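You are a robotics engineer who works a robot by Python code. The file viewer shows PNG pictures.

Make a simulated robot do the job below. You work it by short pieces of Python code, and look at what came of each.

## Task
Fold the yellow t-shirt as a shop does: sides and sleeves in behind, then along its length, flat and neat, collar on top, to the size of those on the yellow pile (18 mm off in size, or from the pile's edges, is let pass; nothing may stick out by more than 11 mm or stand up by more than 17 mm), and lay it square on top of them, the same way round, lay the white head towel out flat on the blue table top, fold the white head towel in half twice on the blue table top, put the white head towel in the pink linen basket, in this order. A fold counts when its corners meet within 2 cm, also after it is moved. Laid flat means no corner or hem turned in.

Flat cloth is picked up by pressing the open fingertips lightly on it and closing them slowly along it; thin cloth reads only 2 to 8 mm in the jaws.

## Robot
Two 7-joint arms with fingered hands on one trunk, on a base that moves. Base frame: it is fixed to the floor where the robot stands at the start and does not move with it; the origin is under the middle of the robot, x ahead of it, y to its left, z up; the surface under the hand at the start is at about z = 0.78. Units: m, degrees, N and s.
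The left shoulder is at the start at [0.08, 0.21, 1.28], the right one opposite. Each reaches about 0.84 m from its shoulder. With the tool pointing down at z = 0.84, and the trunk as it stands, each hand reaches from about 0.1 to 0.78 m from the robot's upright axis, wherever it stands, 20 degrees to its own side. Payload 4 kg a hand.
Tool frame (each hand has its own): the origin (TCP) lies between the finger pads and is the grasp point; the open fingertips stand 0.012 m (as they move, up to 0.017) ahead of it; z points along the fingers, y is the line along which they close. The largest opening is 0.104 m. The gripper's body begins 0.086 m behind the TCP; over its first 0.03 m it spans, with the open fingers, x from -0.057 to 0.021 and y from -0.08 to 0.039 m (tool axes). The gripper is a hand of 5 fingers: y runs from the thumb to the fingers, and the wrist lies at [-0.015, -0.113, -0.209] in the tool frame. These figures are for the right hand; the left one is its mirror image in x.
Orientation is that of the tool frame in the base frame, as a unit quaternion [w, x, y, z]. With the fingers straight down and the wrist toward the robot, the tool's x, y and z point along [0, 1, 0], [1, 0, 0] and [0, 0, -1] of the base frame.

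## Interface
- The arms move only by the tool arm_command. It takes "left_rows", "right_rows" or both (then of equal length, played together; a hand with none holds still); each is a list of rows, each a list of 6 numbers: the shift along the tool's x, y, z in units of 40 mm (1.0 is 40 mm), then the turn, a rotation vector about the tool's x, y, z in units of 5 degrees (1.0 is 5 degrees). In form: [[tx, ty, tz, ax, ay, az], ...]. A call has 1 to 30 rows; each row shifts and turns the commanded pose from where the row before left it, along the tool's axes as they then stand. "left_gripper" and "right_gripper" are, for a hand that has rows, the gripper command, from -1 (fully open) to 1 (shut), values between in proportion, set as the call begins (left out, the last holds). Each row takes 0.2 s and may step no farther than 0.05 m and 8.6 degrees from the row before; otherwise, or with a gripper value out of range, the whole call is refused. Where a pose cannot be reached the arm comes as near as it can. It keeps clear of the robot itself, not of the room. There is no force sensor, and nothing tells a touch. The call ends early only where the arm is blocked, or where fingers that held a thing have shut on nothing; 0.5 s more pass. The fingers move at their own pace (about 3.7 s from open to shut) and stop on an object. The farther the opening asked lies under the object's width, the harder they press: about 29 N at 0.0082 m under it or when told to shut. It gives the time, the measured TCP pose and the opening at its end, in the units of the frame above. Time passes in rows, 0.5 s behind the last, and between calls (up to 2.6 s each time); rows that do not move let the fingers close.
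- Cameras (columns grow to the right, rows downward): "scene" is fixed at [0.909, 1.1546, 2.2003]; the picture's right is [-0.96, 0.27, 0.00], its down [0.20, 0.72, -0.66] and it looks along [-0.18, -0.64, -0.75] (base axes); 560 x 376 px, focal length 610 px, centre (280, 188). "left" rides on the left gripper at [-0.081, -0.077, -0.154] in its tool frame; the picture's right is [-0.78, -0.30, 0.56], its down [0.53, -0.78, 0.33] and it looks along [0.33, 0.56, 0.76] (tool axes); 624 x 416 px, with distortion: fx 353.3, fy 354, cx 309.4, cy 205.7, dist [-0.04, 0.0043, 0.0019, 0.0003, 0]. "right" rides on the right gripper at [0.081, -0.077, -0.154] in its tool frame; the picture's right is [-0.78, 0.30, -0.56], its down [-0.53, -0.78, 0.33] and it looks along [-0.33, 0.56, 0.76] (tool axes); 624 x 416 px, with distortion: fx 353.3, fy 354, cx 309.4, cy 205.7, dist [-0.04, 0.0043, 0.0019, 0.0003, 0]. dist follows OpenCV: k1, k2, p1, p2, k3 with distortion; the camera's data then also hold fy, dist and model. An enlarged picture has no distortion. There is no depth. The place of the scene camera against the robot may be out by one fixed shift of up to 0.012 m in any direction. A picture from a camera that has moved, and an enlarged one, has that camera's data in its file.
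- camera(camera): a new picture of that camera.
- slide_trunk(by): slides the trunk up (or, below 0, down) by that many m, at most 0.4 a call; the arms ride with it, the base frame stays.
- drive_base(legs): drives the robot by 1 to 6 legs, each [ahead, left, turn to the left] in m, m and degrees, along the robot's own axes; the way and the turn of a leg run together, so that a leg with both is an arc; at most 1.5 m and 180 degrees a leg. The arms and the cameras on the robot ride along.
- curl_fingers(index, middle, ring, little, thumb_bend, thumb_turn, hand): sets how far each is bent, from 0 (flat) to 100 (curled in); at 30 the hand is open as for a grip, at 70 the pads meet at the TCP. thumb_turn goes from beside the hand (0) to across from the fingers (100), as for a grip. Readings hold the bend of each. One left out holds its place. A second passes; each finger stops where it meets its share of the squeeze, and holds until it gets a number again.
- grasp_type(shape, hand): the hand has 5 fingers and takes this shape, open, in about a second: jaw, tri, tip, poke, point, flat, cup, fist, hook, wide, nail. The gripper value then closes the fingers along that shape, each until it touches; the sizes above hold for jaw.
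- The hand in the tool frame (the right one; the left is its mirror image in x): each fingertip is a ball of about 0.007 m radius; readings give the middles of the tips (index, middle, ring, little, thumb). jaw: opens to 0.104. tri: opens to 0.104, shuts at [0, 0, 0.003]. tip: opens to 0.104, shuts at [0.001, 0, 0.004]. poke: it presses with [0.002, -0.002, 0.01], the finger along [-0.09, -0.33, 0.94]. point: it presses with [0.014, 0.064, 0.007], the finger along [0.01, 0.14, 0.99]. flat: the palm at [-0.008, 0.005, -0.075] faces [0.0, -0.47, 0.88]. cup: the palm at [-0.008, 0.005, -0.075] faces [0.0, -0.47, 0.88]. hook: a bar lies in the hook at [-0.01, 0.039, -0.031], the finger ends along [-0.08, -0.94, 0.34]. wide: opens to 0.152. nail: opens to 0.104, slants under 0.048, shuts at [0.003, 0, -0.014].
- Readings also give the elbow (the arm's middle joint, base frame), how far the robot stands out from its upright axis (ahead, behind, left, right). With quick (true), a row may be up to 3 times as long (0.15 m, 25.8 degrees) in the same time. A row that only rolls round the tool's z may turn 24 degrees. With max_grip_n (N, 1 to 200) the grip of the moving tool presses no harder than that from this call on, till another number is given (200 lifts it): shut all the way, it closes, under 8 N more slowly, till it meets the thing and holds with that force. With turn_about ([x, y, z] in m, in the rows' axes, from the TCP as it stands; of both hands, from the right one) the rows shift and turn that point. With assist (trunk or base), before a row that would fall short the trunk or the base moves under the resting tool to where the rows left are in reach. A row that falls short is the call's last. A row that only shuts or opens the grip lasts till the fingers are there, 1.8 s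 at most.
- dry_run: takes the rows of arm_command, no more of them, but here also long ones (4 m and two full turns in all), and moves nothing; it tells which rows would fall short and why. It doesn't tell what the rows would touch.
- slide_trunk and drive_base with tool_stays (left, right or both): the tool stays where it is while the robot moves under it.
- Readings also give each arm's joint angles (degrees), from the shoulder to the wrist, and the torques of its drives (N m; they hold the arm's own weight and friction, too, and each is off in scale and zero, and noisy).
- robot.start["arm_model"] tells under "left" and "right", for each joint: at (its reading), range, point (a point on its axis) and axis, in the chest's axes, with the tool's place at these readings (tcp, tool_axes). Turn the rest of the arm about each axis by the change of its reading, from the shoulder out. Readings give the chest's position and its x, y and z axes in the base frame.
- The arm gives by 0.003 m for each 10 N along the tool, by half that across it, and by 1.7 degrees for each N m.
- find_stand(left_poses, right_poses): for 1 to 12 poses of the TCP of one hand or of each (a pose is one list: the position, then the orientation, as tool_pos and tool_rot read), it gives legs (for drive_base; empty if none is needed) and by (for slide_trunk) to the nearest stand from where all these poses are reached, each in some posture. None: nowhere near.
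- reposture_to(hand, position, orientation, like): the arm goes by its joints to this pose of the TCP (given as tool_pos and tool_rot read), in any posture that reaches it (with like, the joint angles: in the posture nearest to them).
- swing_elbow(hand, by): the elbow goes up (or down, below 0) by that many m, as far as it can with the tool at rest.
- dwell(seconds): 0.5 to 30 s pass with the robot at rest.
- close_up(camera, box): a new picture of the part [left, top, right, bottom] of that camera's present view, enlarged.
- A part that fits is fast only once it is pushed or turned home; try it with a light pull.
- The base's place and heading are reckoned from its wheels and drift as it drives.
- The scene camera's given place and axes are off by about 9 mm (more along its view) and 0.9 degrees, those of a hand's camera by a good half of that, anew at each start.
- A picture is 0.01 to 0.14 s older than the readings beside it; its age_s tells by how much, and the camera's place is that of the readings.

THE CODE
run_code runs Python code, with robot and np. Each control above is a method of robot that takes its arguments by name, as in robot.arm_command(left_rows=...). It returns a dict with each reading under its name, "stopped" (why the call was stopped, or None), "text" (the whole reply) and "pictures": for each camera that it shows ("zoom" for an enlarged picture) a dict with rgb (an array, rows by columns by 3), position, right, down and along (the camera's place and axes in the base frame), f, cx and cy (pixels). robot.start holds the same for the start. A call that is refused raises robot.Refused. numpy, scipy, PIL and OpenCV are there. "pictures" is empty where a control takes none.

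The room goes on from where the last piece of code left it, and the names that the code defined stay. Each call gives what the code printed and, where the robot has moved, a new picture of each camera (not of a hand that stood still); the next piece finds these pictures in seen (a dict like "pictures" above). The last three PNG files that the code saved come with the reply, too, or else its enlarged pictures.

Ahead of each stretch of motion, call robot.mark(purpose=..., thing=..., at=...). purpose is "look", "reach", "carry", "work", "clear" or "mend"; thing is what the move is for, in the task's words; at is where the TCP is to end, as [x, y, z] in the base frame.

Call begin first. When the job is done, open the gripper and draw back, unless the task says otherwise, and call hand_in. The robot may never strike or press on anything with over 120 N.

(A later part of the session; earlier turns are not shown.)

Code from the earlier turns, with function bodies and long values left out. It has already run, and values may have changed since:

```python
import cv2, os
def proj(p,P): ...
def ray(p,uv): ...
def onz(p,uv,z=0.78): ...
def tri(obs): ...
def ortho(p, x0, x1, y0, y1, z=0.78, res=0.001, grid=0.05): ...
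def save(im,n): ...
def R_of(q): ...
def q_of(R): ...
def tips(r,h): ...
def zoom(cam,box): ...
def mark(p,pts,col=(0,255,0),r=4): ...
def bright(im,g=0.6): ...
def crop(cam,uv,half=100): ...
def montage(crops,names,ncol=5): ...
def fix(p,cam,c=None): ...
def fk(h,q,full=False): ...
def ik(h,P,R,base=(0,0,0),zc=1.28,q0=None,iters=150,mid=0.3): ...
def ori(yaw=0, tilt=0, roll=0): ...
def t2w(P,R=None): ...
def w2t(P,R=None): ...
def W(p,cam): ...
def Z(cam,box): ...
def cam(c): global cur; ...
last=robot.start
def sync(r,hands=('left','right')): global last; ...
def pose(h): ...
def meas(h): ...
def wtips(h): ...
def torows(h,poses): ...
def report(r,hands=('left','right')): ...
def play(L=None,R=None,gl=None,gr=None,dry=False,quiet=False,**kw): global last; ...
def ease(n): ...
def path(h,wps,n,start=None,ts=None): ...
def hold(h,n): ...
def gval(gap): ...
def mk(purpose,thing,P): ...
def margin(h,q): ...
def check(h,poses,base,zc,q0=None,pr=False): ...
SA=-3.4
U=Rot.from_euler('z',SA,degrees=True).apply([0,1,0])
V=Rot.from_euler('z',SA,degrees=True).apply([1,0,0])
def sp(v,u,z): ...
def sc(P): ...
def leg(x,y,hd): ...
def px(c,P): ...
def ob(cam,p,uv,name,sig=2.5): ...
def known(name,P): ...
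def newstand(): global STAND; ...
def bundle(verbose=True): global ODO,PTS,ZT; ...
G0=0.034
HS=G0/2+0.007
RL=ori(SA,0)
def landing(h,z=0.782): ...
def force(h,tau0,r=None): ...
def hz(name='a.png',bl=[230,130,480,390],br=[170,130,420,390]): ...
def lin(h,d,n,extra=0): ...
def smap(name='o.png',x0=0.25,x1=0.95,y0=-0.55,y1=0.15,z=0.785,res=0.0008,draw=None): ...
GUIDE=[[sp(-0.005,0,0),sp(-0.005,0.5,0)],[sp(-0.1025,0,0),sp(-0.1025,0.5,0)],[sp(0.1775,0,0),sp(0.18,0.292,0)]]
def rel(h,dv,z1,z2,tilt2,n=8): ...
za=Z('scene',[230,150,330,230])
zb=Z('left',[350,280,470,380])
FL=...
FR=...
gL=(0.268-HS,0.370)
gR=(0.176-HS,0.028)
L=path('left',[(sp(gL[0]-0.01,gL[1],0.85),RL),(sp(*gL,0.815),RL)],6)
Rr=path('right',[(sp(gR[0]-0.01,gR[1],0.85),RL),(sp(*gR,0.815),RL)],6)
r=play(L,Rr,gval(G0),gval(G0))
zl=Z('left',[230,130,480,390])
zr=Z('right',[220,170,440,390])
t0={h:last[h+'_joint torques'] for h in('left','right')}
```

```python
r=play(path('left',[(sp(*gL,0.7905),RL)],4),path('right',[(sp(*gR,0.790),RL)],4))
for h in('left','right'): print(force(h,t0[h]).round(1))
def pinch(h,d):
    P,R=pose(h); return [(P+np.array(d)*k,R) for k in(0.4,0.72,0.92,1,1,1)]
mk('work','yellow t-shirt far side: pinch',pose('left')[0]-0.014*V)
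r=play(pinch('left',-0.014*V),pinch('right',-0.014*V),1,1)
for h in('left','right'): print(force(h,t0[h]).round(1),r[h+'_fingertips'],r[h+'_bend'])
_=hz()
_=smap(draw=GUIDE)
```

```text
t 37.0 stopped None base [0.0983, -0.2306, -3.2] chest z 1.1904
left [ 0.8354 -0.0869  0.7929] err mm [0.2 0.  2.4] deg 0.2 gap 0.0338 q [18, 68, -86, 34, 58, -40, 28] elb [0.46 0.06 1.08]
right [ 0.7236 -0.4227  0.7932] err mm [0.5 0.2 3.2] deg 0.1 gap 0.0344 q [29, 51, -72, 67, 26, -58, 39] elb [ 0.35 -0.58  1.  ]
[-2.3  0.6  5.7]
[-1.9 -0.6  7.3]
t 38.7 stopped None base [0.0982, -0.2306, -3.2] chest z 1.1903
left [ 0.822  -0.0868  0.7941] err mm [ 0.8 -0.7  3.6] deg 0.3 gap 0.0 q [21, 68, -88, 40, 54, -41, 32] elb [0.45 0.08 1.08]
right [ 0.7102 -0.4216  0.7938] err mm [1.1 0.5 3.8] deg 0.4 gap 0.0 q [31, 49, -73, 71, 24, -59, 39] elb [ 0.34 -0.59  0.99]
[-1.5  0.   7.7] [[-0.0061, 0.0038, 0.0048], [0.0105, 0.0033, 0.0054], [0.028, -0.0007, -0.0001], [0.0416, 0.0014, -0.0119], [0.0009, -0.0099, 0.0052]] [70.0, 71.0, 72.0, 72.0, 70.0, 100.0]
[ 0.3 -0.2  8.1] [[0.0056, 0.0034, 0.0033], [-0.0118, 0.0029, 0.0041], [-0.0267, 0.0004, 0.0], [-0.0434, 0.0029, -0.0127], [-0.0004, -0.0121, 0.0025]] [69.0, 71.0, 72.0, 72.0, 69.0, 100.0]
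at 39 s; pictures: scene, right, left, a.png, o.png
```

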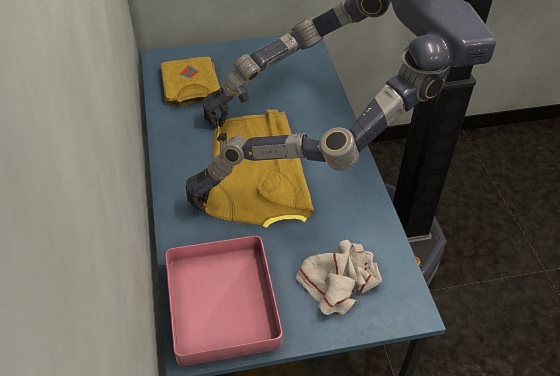

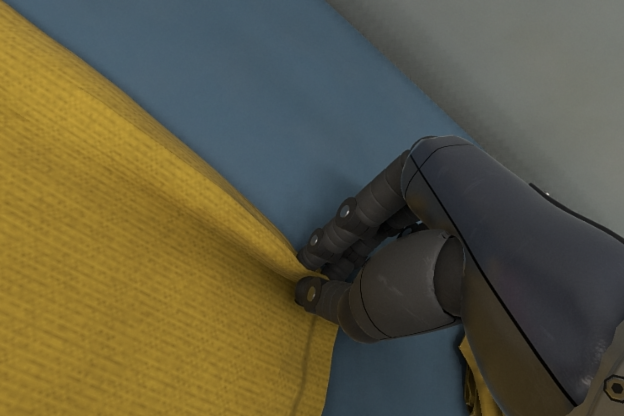

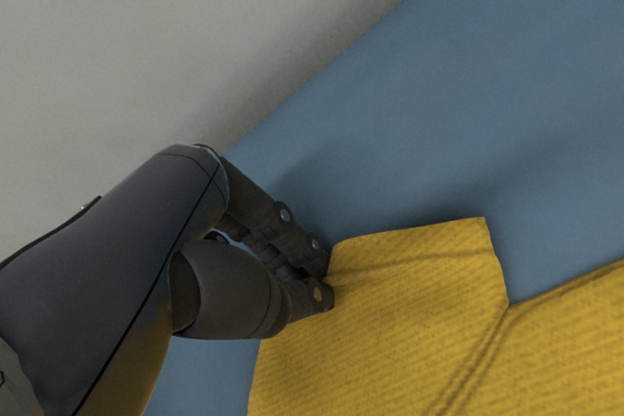

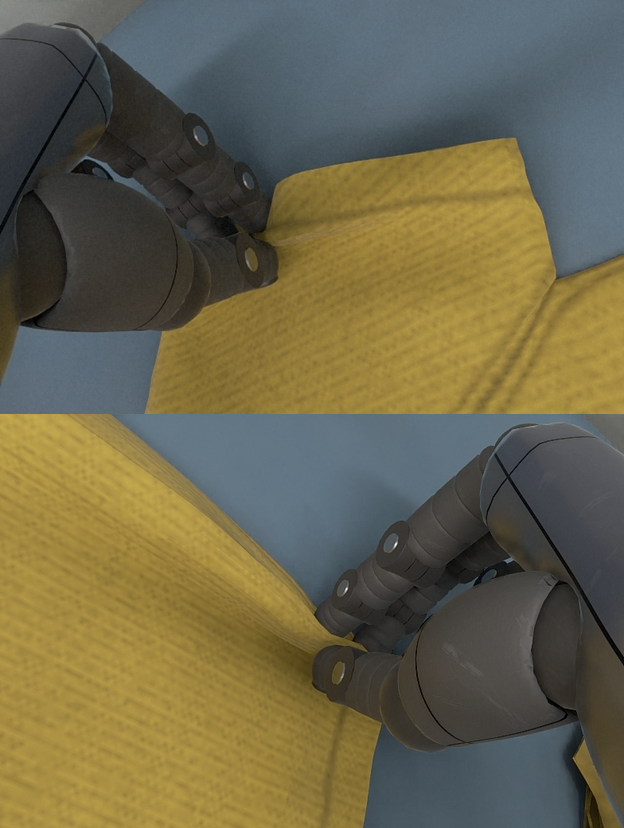

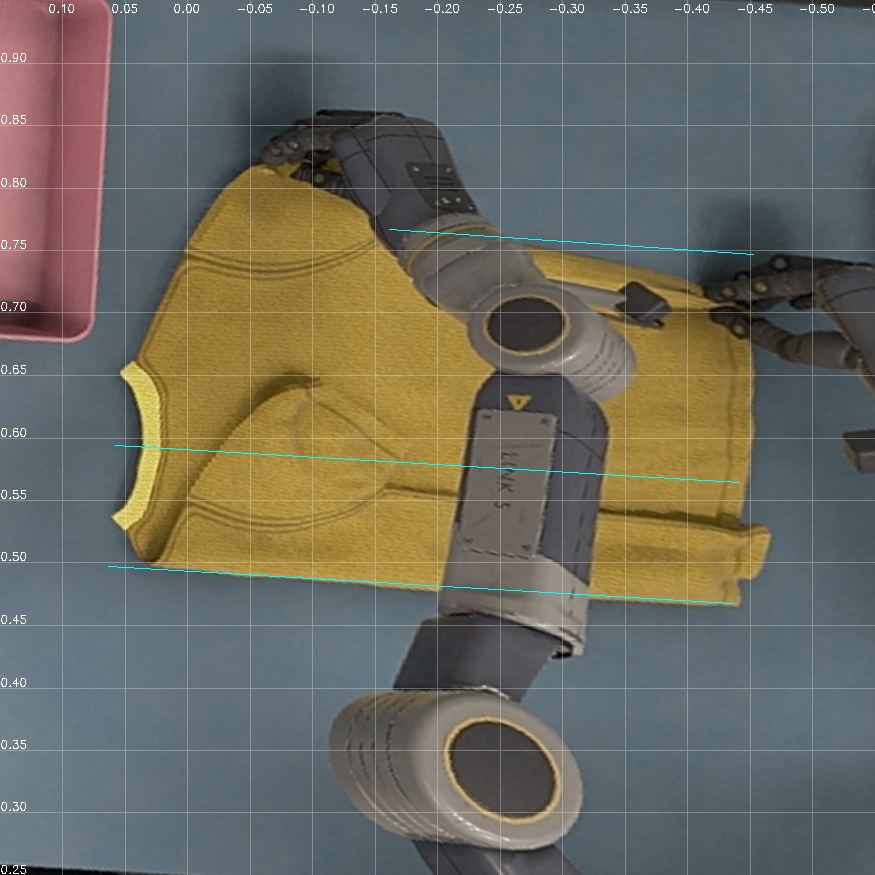

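```python
mk('work','yellow t-shirt far side: fold in',sp(-0.037,0.37,0.815))
ts=[0,0.1,0.22,0.38,0.55,0.72,0.87,1]
L=path('left',[(sp(0.222,0.37,0.812),ori(SA,0)),(sp(0.20,0.37,0.848),ori(SA,3)),(sp(0.16,0.37,0.89),ori(SA,9)),(sp(0.097,0.37,0.915),ori(SA,17)),(sp(0.035,0.37,0.897),ori(SA,25)),(sp(-0.01,0.37,0.856),ori(SA,30)),(sp(-0.037,0.37,0.816),ori(SA,33))],20,ts=ts)
Rr=path('right',[(sp(0.137,0.028,0.802),ori(SA,0)),(sp(0.132,0.028,0.813),ori(SA,3)),(sp(0.119,0.028,0.827),ori(SA,10)),(sp(0.095,0.028,0.836),ori(SA,20)),(sp(0.072,0.028,0.83),ori(SA,30)),(sp(0.057,0.028,0.82),ori(SA,37)),(sp(0.05,0.028,0.81),ori(SA,40))],20,ts=ts)
d=play(L,Rr,dry=True)
if d['text'].startswith('every'):
    r=play(L,Rr)
    _=hz(bl=[200,130,624,416],br=[0,130,420,416])
    GUIDE=[[sp(0.092,0,0),sp(0.092,0.5,0)],[sp(-0.1025,0,0),sp(-0.1025,0.5,0)]]
    _=smap(draw=GUIDE)
```

```text
every row is in reach
left fingertips at the last pose, as now bent (base frame): [[0.559, -0.073, 0.814], [0.559, -0.056, 0.814], [0.554, -0.038, 0.816], [0.551, -0.024, 0.827], [0.548, -0.065, 0.807]]
right fingertips at the last pose, as now bent (base frame): [[0.626, -0.407, 0.809], [0.625, -0.424, 0.808], [0.619, -0.44, 0.81], [0.612, -0.455, 0.82], [0.613, -0.412, 0.8]]
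t 43.2 stopped None base [0.0983, -0.2306, -3.2] chest z 1.1895
left [ 0.5545 -0.0699  0.8157] err mm [-0.2  0.4 -0.3] deg 0.2 gap 0.0 q [90, 49, -142, 112, -49, -50, 96] elb [0.19 0.21 1.  ]
right [ 0.6215 -0.4165  0.8095] err mm [ 0.2  0.4 -0.5] deg 0.2 gap 0.0 q [90, 23, -124, 96, -58, -33, 84] elb [ 0.14 -0.57  0.92]
at 44 s; pictures: scene, right, left, a.png, o.png
```

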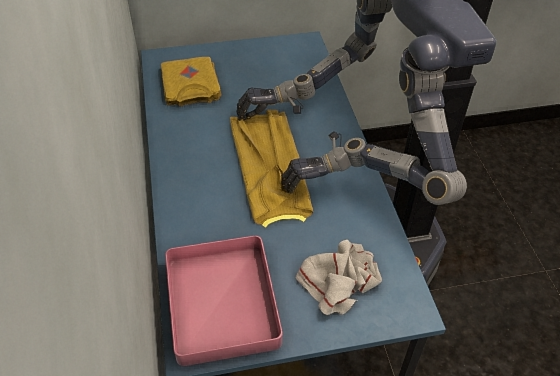

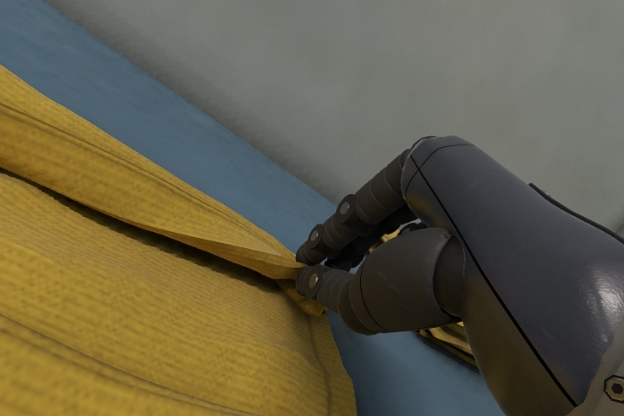

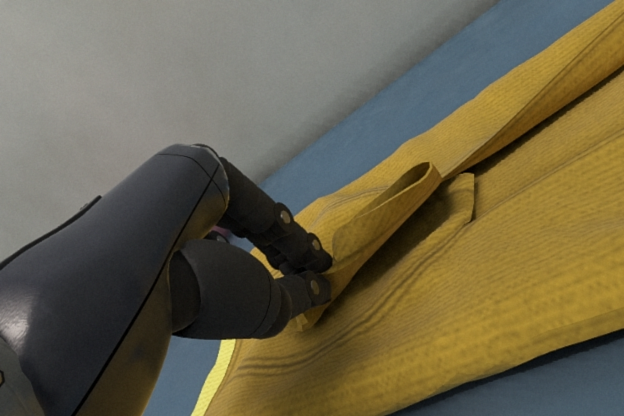

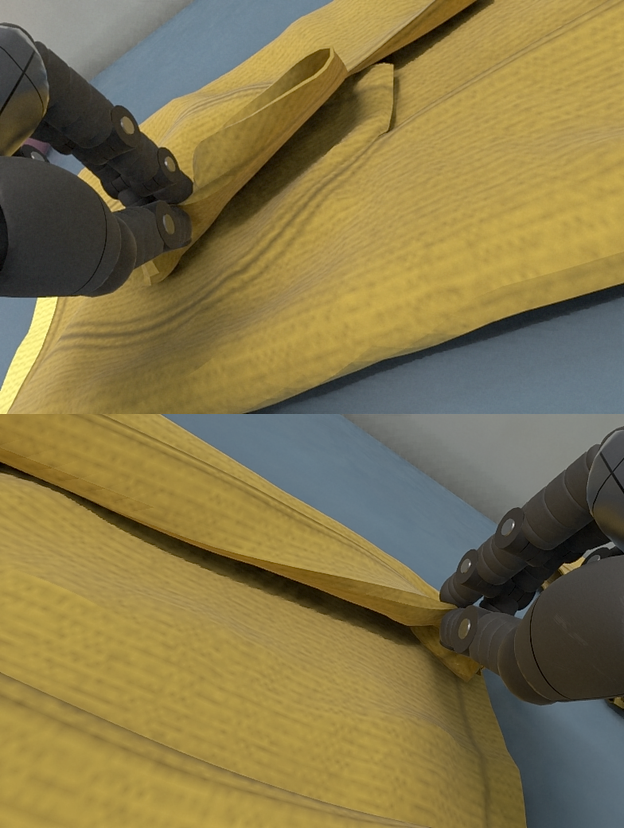

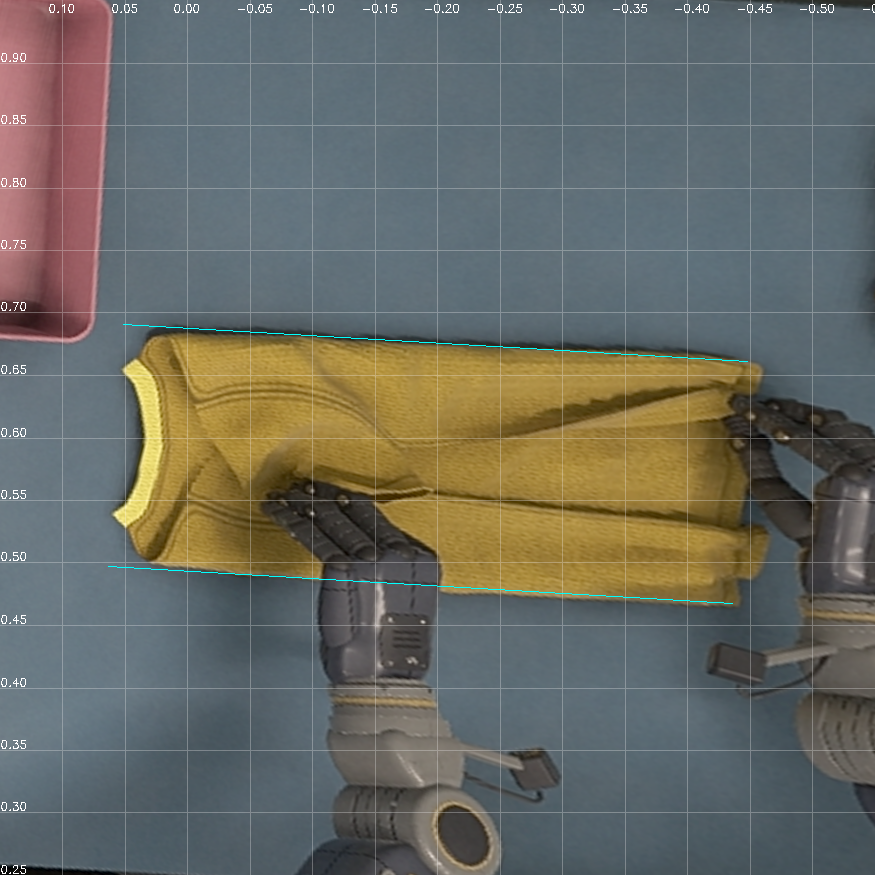

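```python
mk('clear','yellow t-shirt far side',sp(-0.085,0.37,0.89))
def rel2(h,dv,z1,z2,tilt1,tilt2,n=8,du=0):
    P,R=pose(h); y=R.apply([0,1,0]); P1=P+0.009*y
    a=[(P+0.009*y*k/3,R) for k in(1,2,3)]
    P2=P1+dv*V; P2[2]+=z1; P3=P2-0.008*V+du*U; P3[2]=z2
    return a+path(h,[(P2,ori(SA,tilt1)),(P3,ori(SA,tilt2))],n,start=(P1,R),ts=[0,0.5,1])
L=rel2('left',-0.05,0.002,0.89,20,0,10); Rr=rel2('right',-0.045,0.0,0.89,25,5,10)
d=play(L,Rr,dry=True)
if d['text'].startswith('every'):
    r=play(L,Rr,gval(0.022),gval(0.022))
    _=hz(bl=[200,130,624,416],br=[0,130,420,416])
    _=smap(draw=GUIDE)
```

```text
every row is in reach
left fingertips at the last pose, as now bent (base frame): [[0.506, -0.071, 0.885], [0.507, -0.055, 0.885], [0.503, -0.035, 0.89], [0.507, -0.022, 0.902], [0.497, -0.063, 0.886]]
right fingertips at the last pose, as now bent (base frame): [[0.581, -0.404, 0.885], [0.576, -0.42, 0.887], [0.573, -0.437, 0.89], [0.573, -0.453, 0.902], [0.569, -0.408, 0.886]]
t 47.0 stopped None base [0.0983, -0.2306, -3.2] chest z 1.1903
left [ 0.5038 -0.0668  0.89  ] err mm [-0.5  0.4  0. ] deg 0.2 gap 0.0232 q [70, 68, -108, 130, 28, -75, 66] elb [0.28 0.24 1.08]
right [ 0.5752 -0.4137  0.8898] err mm [-0.   0.4 -0.2] deg 0.3 gap 0.0241 q [53, 40, -82, 114, 14, -82, 43] elb [ 0.26 -0.62  0.96]
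at 47 s; pictures: scene, right, left, a.png, o.png
```

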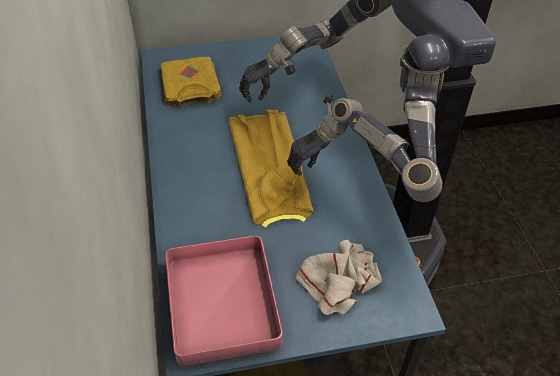

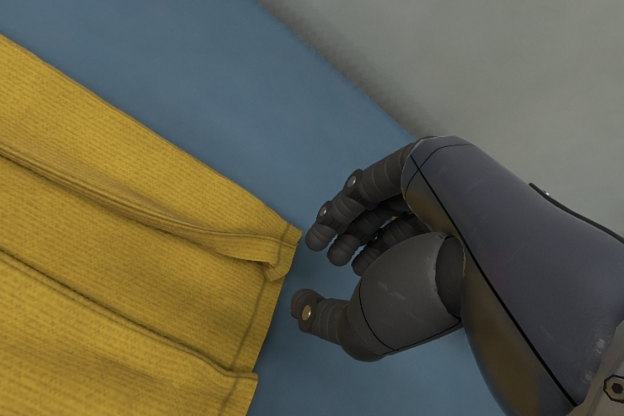

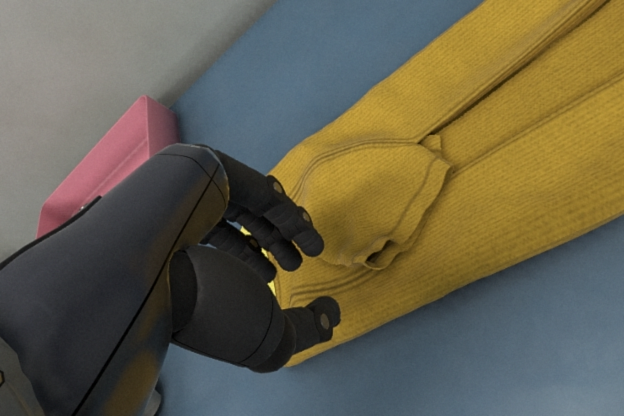

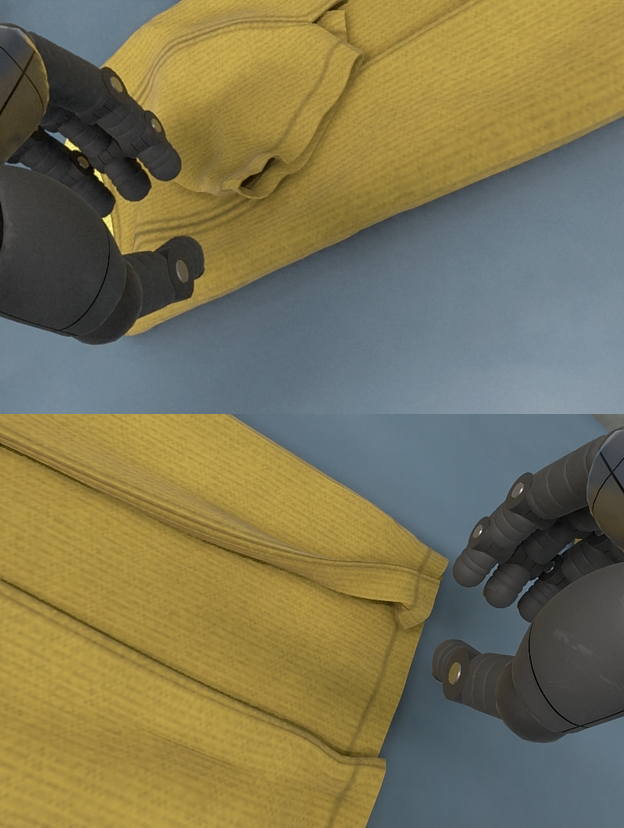

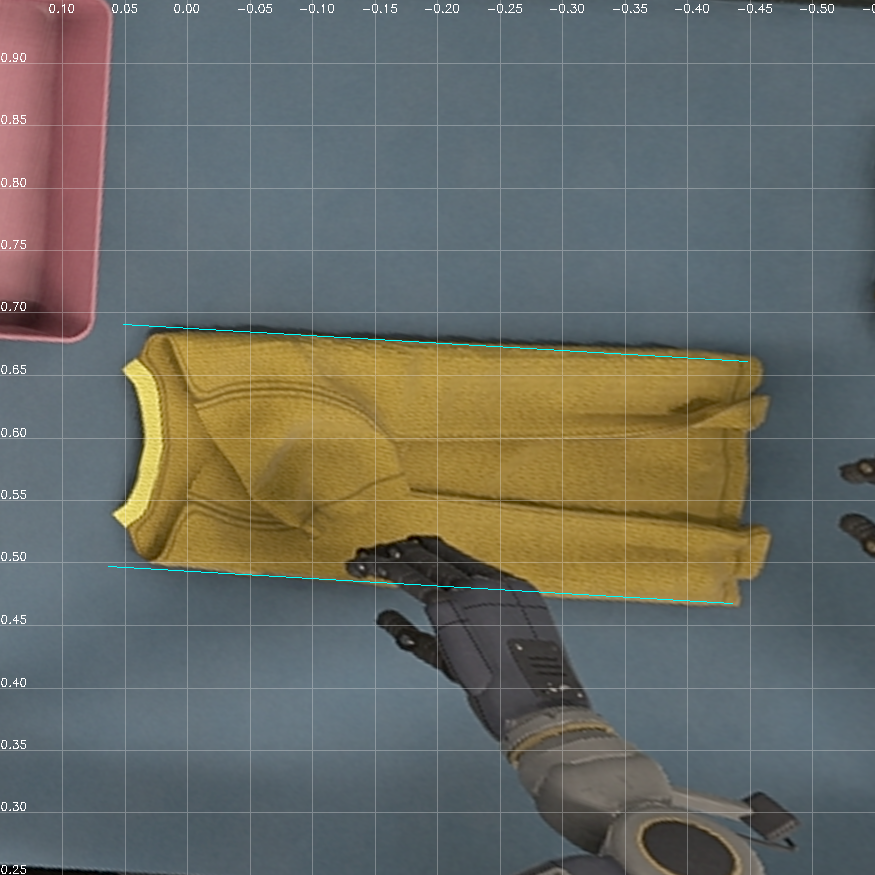

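```python
za=Z('scene',[215,92,308,154]); zb=Z('scene',[235,165,328,227]); zc=Z('right',[170,200,330,416])
save(np.vstack([cv2.resize(bright(x['rgb'],0.9),None,fx=1.5,fy=1.5,interpolation=cv2.INTER_CUBIC) for x in(za,zb)]),'b.png'); save(cv2.resize(bright(zc['rgb'],0.9),None,fx=1.5,fy=1.5,interpolation=cv2.INTER_CUBIC),'a.png')
```

```text
at 47 s; pictures: b.png, a.png
```

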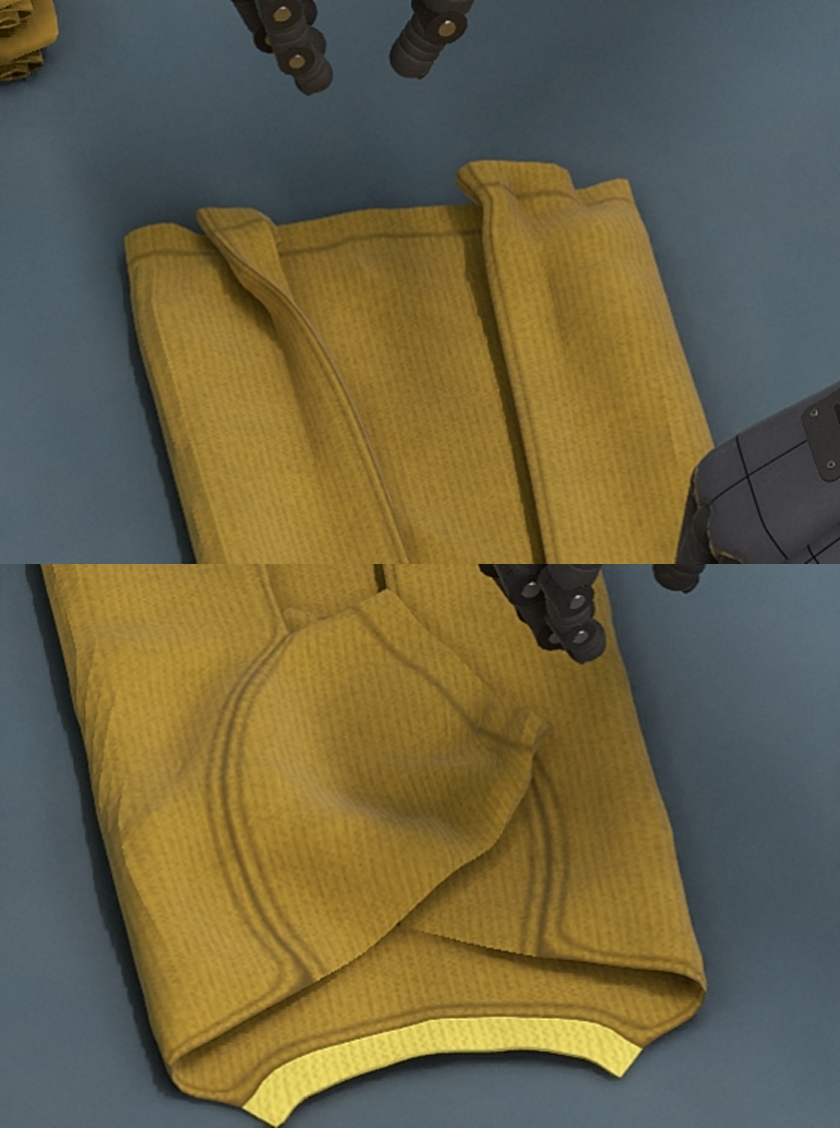

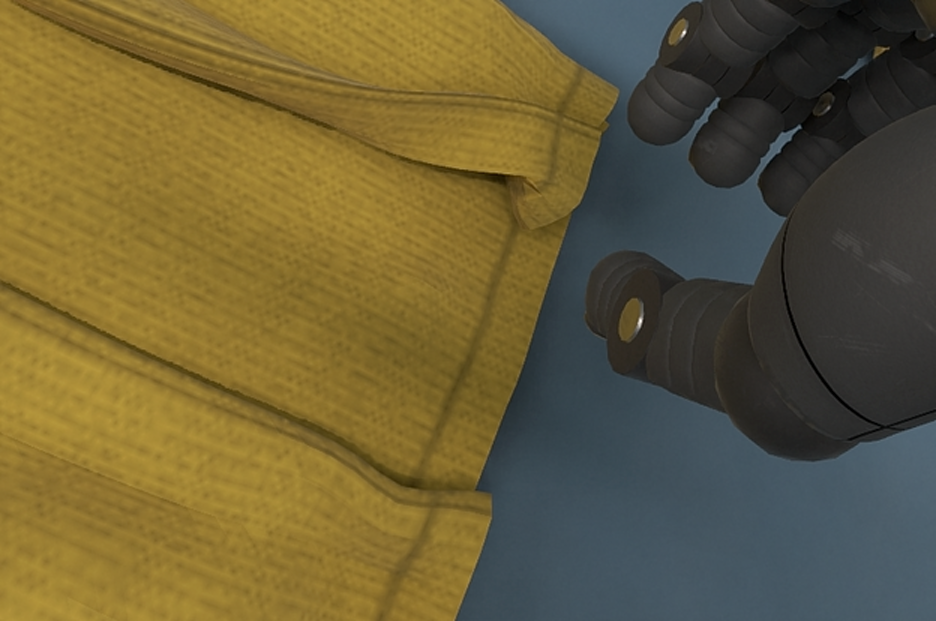

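```python
for n,a_,b_ in[('farcorner',(198,212),(604,126)),('nearcorner',(463,170),(491,497)),('farfoldend',(126,236),(617,92)),('bulge',(275,222),(570,210))]:
    X,e=tri([(za,np.array(a_)/1.5),(zc,np.array(b_)/1.5)]); print(n,X.round(4),sc(X).round(4),np.round(e,4))
zl=Z('left',[300,120,480,300]); save(bright(zl['rgb'],0.9),'a.png')
print(last['right_fingertips'])
```

```text
farcorner [ 0.6372 -0.4368  0.8071] [0.0671 0.009 ] [0.0007 0.0007]
nearcorner [ 0.5332 -0.4333  0.809 ] [-0.0369  0.0063] [0.0005 0.0005]
farfoldend [ 0.6634 -0.4476  0.79  ] [ 0.0939 -0.0002] [0.0006 0.0006]
bulge [ 0.6094 -0.4347  0.8003] [0.0392 0.0095] [0.0031 0.0031]
[[0.0057, 0.018, 0.0045], [-0.0115, 0.018, 0.0035], [-0.0265, 0.0183, -0.0002], [-0.0433, 0.0193, -0.0117], [0.0003, -0.0191, 0.0029]]
at 47 s; pictures: a.png
```

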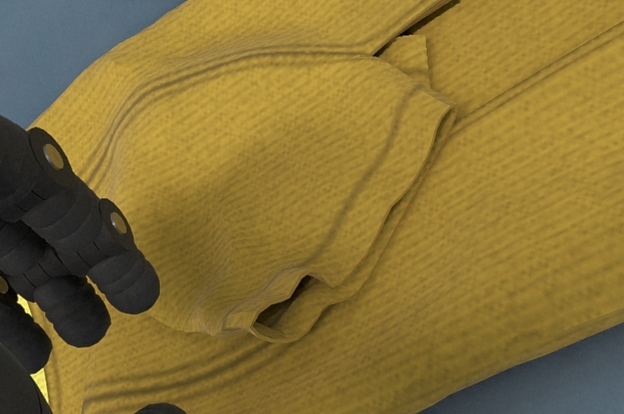

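```python
def fpose(h,F,R,gap):
    s=1 if h=='left' else -1
    return (np.array(F)-R.apply([s*0.011,gap/2+0.007,0.003]),R)   # F: centre of the middle fingertip
mk('work','yellow t-shirt: smooth the hem corners',sp(0.0,0.03,0.81))
RS=ori(SA,-25,-6); print(RS.apply([0.006,0,0.004])[2],RS.apply([-0.028,0,0])[2])
RS=ori(SA,-25,6); print(RS.apply([0.006,0,0.004])[2],RS.apply([-0.028,0,0])[2])
```

```text
-0.004173781513961551 0.002652578886340567
-0.0030369619912441657 -0.002652578886340566
at 47 s; pictures: none, as the robot has not moved
```

```python
g=0.06
Rr=path('right',[fpose('right',sp(0.085,0.022,0.85),RS,g),fpose('right',sp(0.089,0.022,0.8005),RS,g)],8)
Rr+=path('right',[fpose('right',sp(0.062,0.022,0.798),RS,g),fpose('right',sp(0.04,0.022,0.796),RS,g),fpose('right',sp(0.024,0.022,0.790),RS,g)],7,start=Rr[-1])
Rr+=[Rr[-1]]*2
Rr+=path('right',[fpose('right',sp(0.02,0.022,0.82),RS,g),fpose('right',sp(0.0,0.022,0.86),RS,g)],4,start=Rr[-1])
RP=ori(SA,0,-6)
L=path('left',[(sp(0.025,0.36,0.86),RP),(sp(0.04,0.355,0.82),RP)],8)
L+=path('left',[(sp(0.04,0.355,0.798),RP)],4,start=L[-1]); L+=[L[-1]]*5
L+=path('left',[(sp(0.04,0.355,0.83),RP),(sp(0.02,0.37,0.88),RP)],4,start=L[-1])
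d=play(L,Rr,dry=True)
if d['text'].startswith('every'):
    r=play(L,Rr,None,gval(g))
    za=Z('scene',[215,92,308,154]); zb=Z('scene',[235,165,328,227])
    save(np.vstack([cv2.resize(bright(x['rgb'],0.9),None,fx=1.5,fy=1.5,interpolation=cv2.INTER_CUBIC) for x in(za,zb)]),'b.png')
```

```text
every row is in reach
left fingertips at the last pose, as now bent (base frame): [[0.627, -0.077, 0.877], [0.628, -0.06, 0.875], [0.629, -0.043, 0.877], [0.633, -0.028, 0.888], [0.591, -0.069, 0.878]]
right fingertips at the last pose, as now bent (base frame): [[0.554, -0.398, 0.868], [0.552, -0.415, 0.867], [0.552, -0.431, 0.869], [0.558, -0.449, 0.877], [0.52, -0.402, 0.884]]
t 51.7 stopped None base [0.0982, -0.2306, -3.2] chest z 1.1905
left [ 0.6108 -0.0737  0.8808] err mm [-0.8 -0.1  0.8] deg 0.2 gap 0.0232 q [61, 68, -98, 108, 40, -62, 57] elb [0.32 0.22 1.08]
right [ 0.54   -0.4073  0.879 ] err mm [ 0.1  0.1 -0.4] deg 0.2 gap 0.0592 q [41, 48, -66, 99, 43, -101, 41] elb [ 0.31 -0.61  0.98]
at 52 s; pictures: scene, right, left, b.png
```

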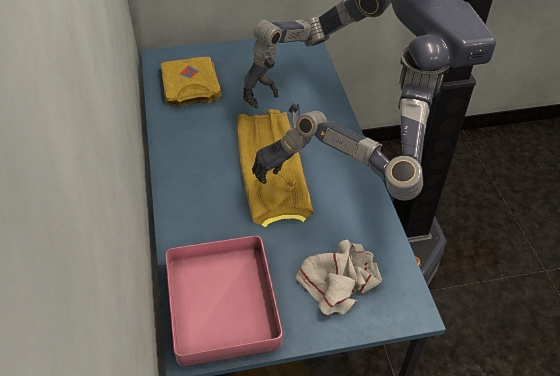

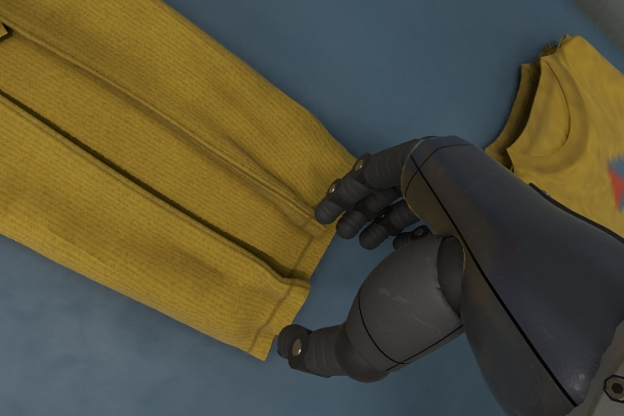

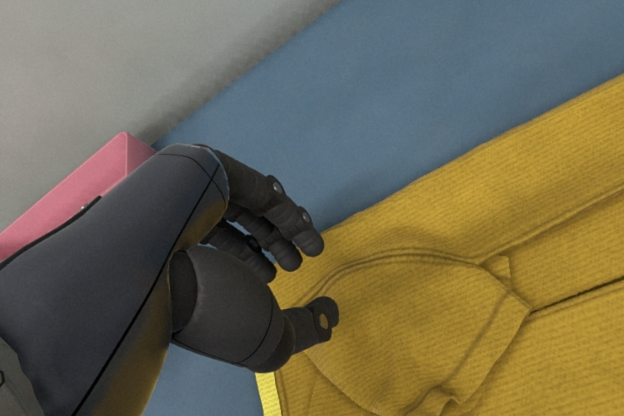

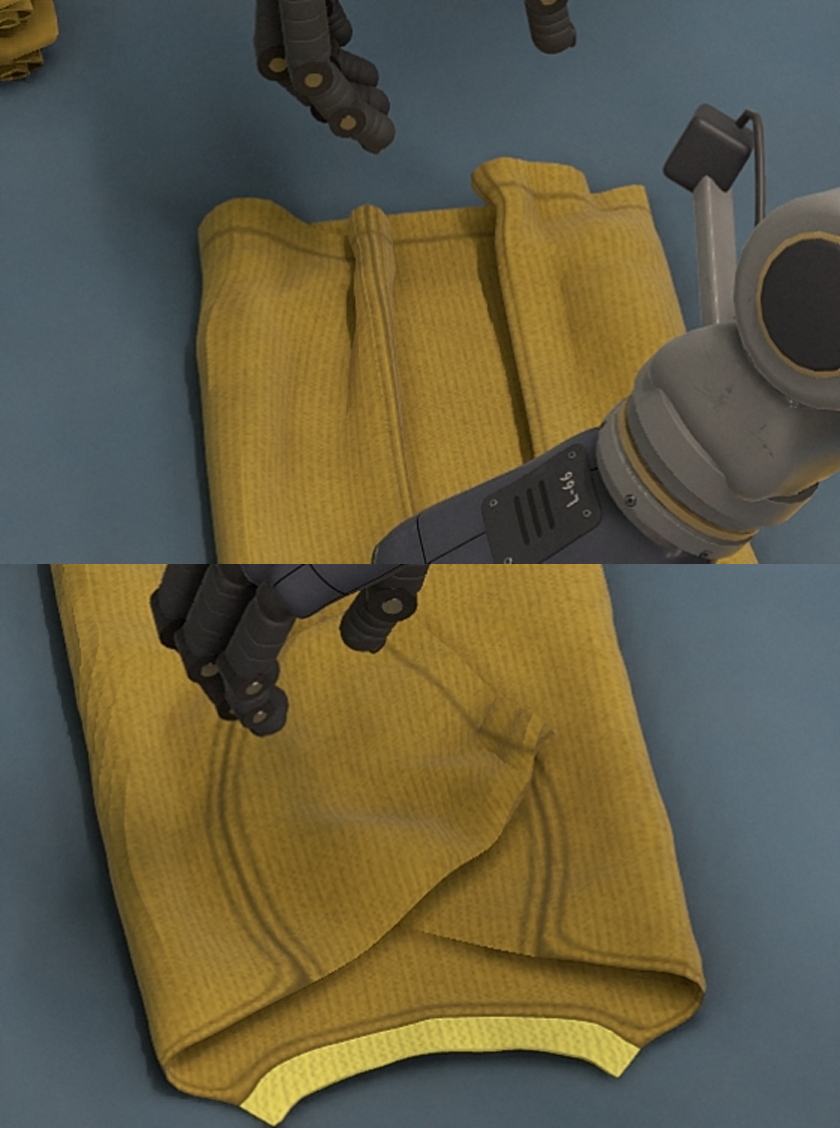

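```python
_=smap(draw=GUIDE,x0=0.42,x1=0.75,y0=-0.52,y1=0.1,res=0.0006)
zc=Z('right',[220,130,380,370]); save(cv2.resize(bright(zc['rgb'],0.9),None,fx=1.8,fy=1.8,interpolation=cv2.INTER_CUBIC),'a.png')
```

```text
at 52 s; pictures: o.png, a.png
```

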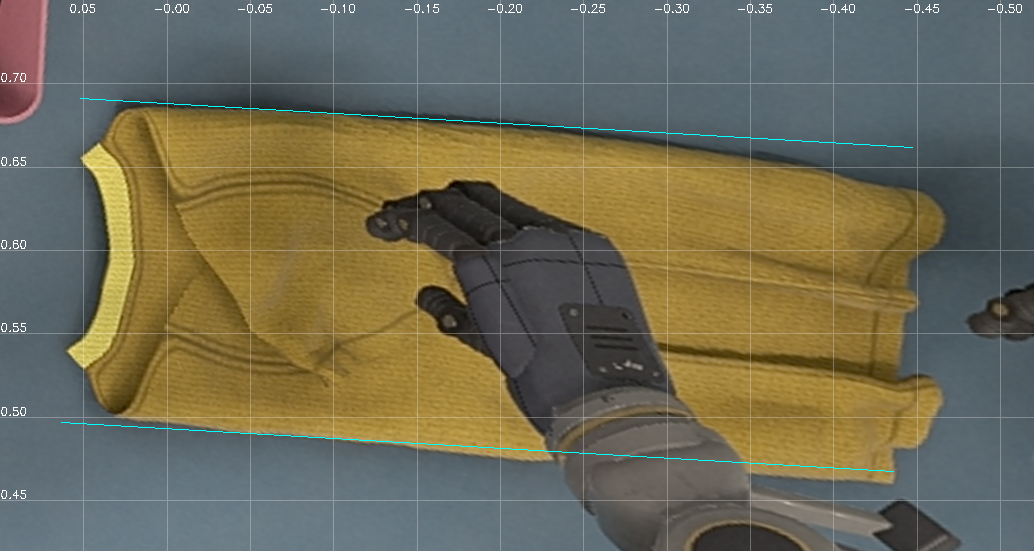

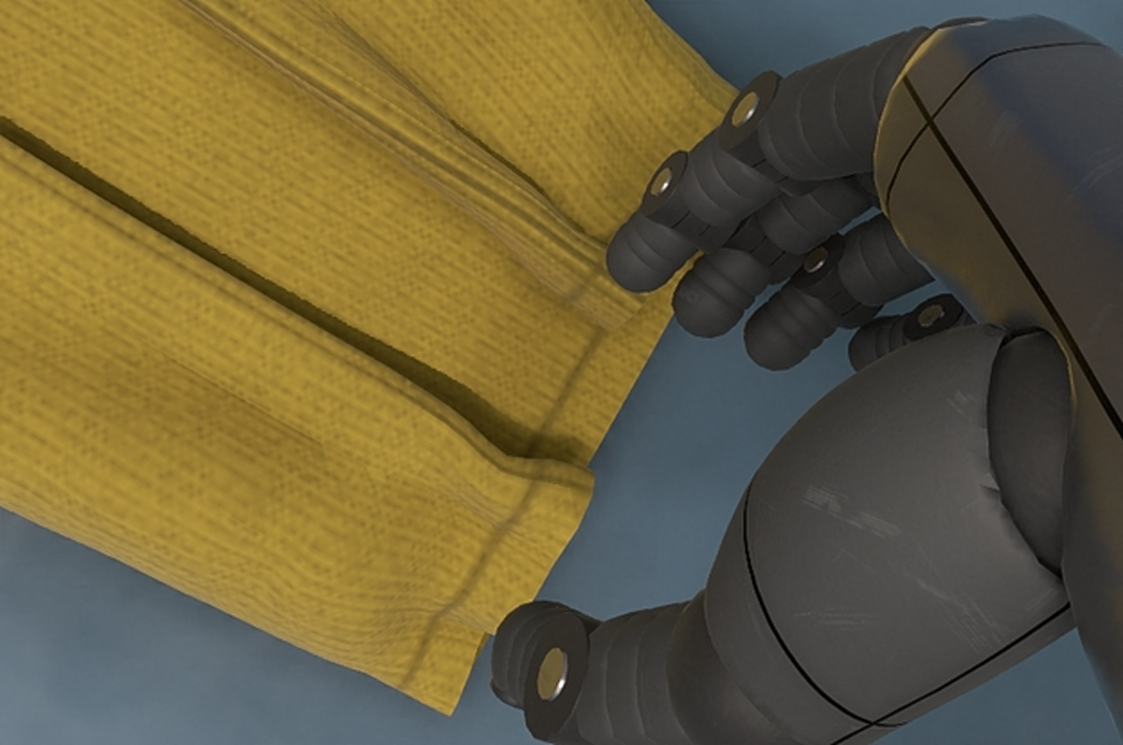

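```python
mk('mend','yellow t-shirt: roll the far fold back to its line',sp(0.022,0.033,0.793))
RS=ori(SA,4,6)
Rr=path('right',[(sp(0.004,0.033,0.84),RS),(sp(0.004,0.033,0.7915),RS)],8)
r=play(None,Rr,None,gval(0.034)); t1=r['right_joint torques']
P,R=pose('right'); d=R.apply([0,1,0])*0.0185
r=play(None,[(P+d*k,R) for k in(0.3,0.55,0.75,0.92,1,1,1)],None,gval(0.071))
print(r['right_fingertips'],[sc(x).round(3).tolist()+[round(x[2],4)] for x in wtips('right')])
_=smap(draw=GUIDE,x0=0.42,x1=0.75,y0=-0.52,y1=0.1,res=0.0006)
```

```text
t 53.7 stopped None base [0.0983, -0.2306, -3.2] chest z 1.1905
right [ 0.5756 -0.4087  0.7944] err mm [-0.   0.4  2.9] deg 0.4 gap 0.0337 q [69, 26, -94, 103, 9, -62, 35] elb [ 0.19 -0.58  0.92]
t 55.6 stopped None base [0.0983, -0.2306, -3.2] chest z 1.1902
right [ 0.5938 -0.4098  0.7932] err mm [-0.3  0.4  0.4] deg 0.3 gap 0.0333 q [62, 28, -88, 100, 11, -62, 36] elb [ 0.21 -0.58  0.92]
[[0.0062, 0.0191, 0.0043], [-0.0108, 0.0268, 0.0034], [-0.0264, 0.0209, -0.0002], [-0.0437, 0.0222, -0.0122], [0.0005, -0.0183, 0.002]] [[0.041, 0.04, np.float64(0.791)], [0.049, 0.023, np.float64(0.7906)], [0.043, 0.007, np.float64(0.7921)], [0.044, -0.011, np.float64(0.8023)], [0.004, 0.034, np.float64(0.7899)]]
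at 56 s; pictures: scene, right, o.png
```

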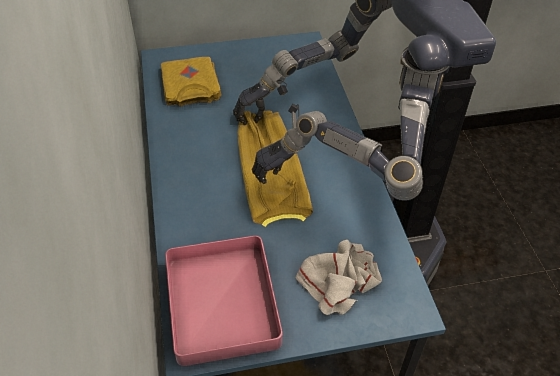

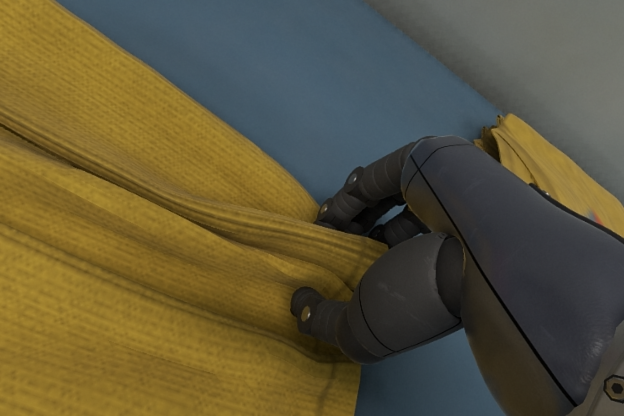

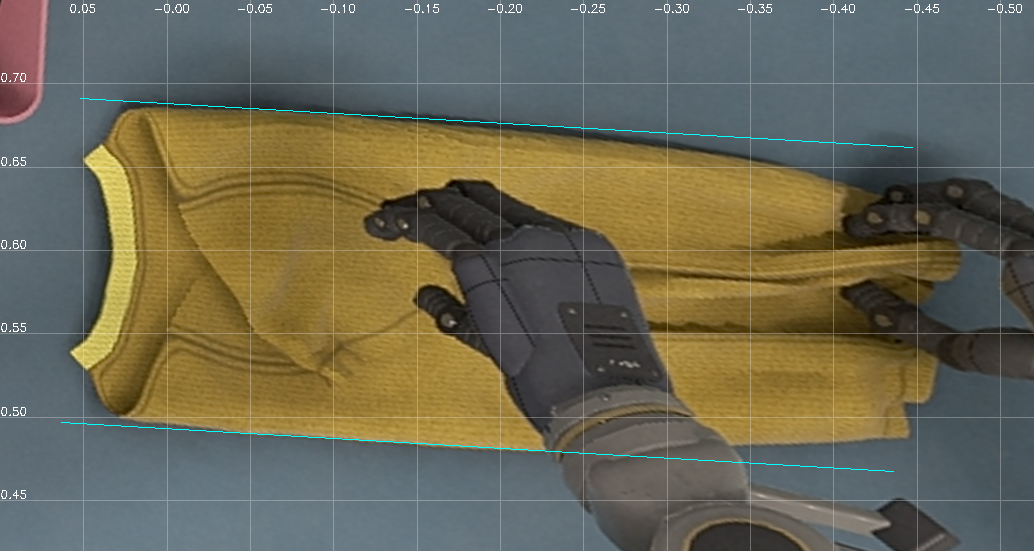

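```python
print(last['text'][:1500])
r=robot.camera(camera='right'); print({k:v for k,v in r.items() if k.startswith('right') or k=='time'})
za=Z('scene',[215,92,308,154]); zc=Z('right',[200,170,420,390])
save(np.vstack([cv2.resize(bright(x['rgb'],0.8),(840,560),interpolation=cv2.INTER_CUBIC) for x in(za,zc)]),'b.png')
```

```text
time: 55.6
left_tool_pos: [0.6095, -0.0699, 0.8803]
left_tool_rot: [0.036, 0.725, 0.687, -0.037]
left_finger_gap: 0.0232
left_shape: jaw
left_bend: [61.0, 61.0, 62.0, 61.0, 61.0, 100.0]
left_fingertips: [[-0.0063, 0.018, 0.0041], [0.0103, 0.0181, 0.0038], [0.0276, 0.0188, 0.0017], [0.0427, 0.0212, -0.012], [0.0008, -0.0186, 0.0031]]
left_joint angles: [60.7, 68.1, -97.5, 107.5, 40.2, -62.3, 57.2]
left_joint torques: [0.08, 9.58, 4.83, 2.65, -0.58, 0.61, 0.0]
left_elbow: [0.324, 0.219, 1.081]
right_tool_pos: [0.5928, -0.4062, 0.7932]
right_tool_rot: [-0.01, 0.723, 0.688, 0.063]
right_finger_gap: 0.0333
right_shape: jaw
right_bend: [61.0, 55.0, 60.0, 60.0, 59.0, 100.0]
right_fingertips: [[0.0062, 0.0191, 0.0043], [-0.0108, 0.0268, 0.0034], [-0.0264, 0.0209, -0.0002], [-0.0437, 0.0222, -0.0122], [0.0005, -0.0183, 0.002]]
right_joint angles: [61.9, 27.9, -88.1, 99.8, 10.7, -61.6, 35.8]
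right_joint torques: [-1.36, 4.5, 2.59, 5.08, 0.07, 0.08, -0.03]
right_elbow: [0.206, -0.581, 0.925]
right joints allow a turn about the tool's z of: [90.0, -200.0]
trunk travel left (down, up): [-0.565, 0.275]
robot x, y, heading: [0.0983, -0.2306, -3.2]
stands out: [0.56, 0.27, 0.54, 0.41]
chest position: [0.1006, -0.2315, 1.1902]
chest axes: [[0.9983, -0.0575, -0.0021], [0.0575, 0.9983, -0.0004], [0.0021, 0.0003, 1.0]]
{}
at 56 s; pictures: b.png
```

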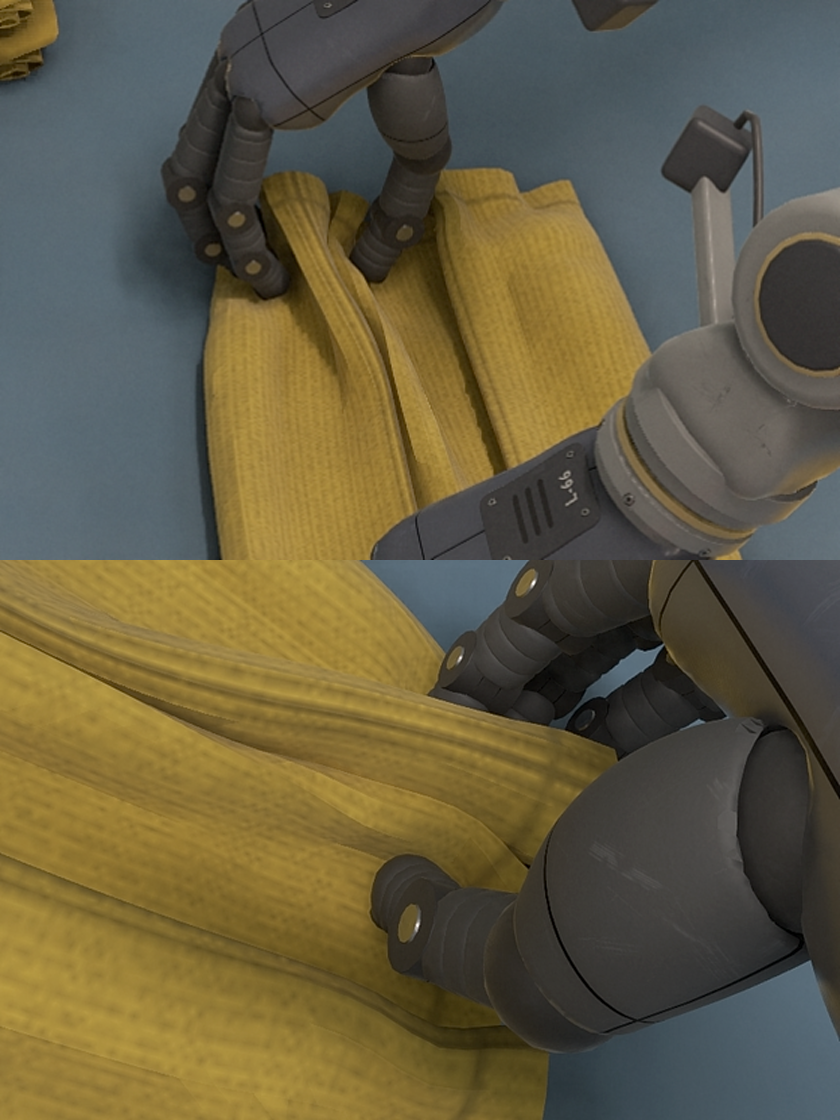

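```python
mk('mend','yellow t-shirt: free the hand from the hem',sp(0.022,0.033,0.85))
P,R=pose('right')
r=play(None,[(P+np.array([0,0,z]),R) for z in(0.002,0.004,0.005,0.006,0.007,0.008,0.009,0.012,0.02,0.035,0.05,0.06)])
print(r['right_fingertips'])
_=smap(draw=GUIDE,x0=0.42,x1=0.75,y0=-0.52,y1=0.1,res=0.0006)
za=Z('scene',[215,92,308,154]); zc=Z('right',[150,150,400,416])
save(np.vstack([cv2.resize(bright(x['rgb'],0.8),(840,560),interpolation=cv2.INTER_CUBIC) for x in(za,zc)]),'b.png')
```

```text
t 58.5 stopped None base [0.0983, -0.2306, -3.2] chest z 1.19
right [ 0.5936 -0.4101  0.8526] err mm [-0.5  0.1 -0.2] deg 0.2 gap 0.068 q [56, 34, -81, 107, 16, -72, 38] elb [ 0.23 -0.6   0.94]
[[0.0058, 0.0419, 0.0043], [-0.0112, 0.0422, 0.0038], [-0.0274, 0.0412, 0.0015], [-0.0433, 0.0442, -0.0137], [0.0007, -0.042, 0.0026]]
at 58 s; pictures: scene, right, o.png, b.png
```

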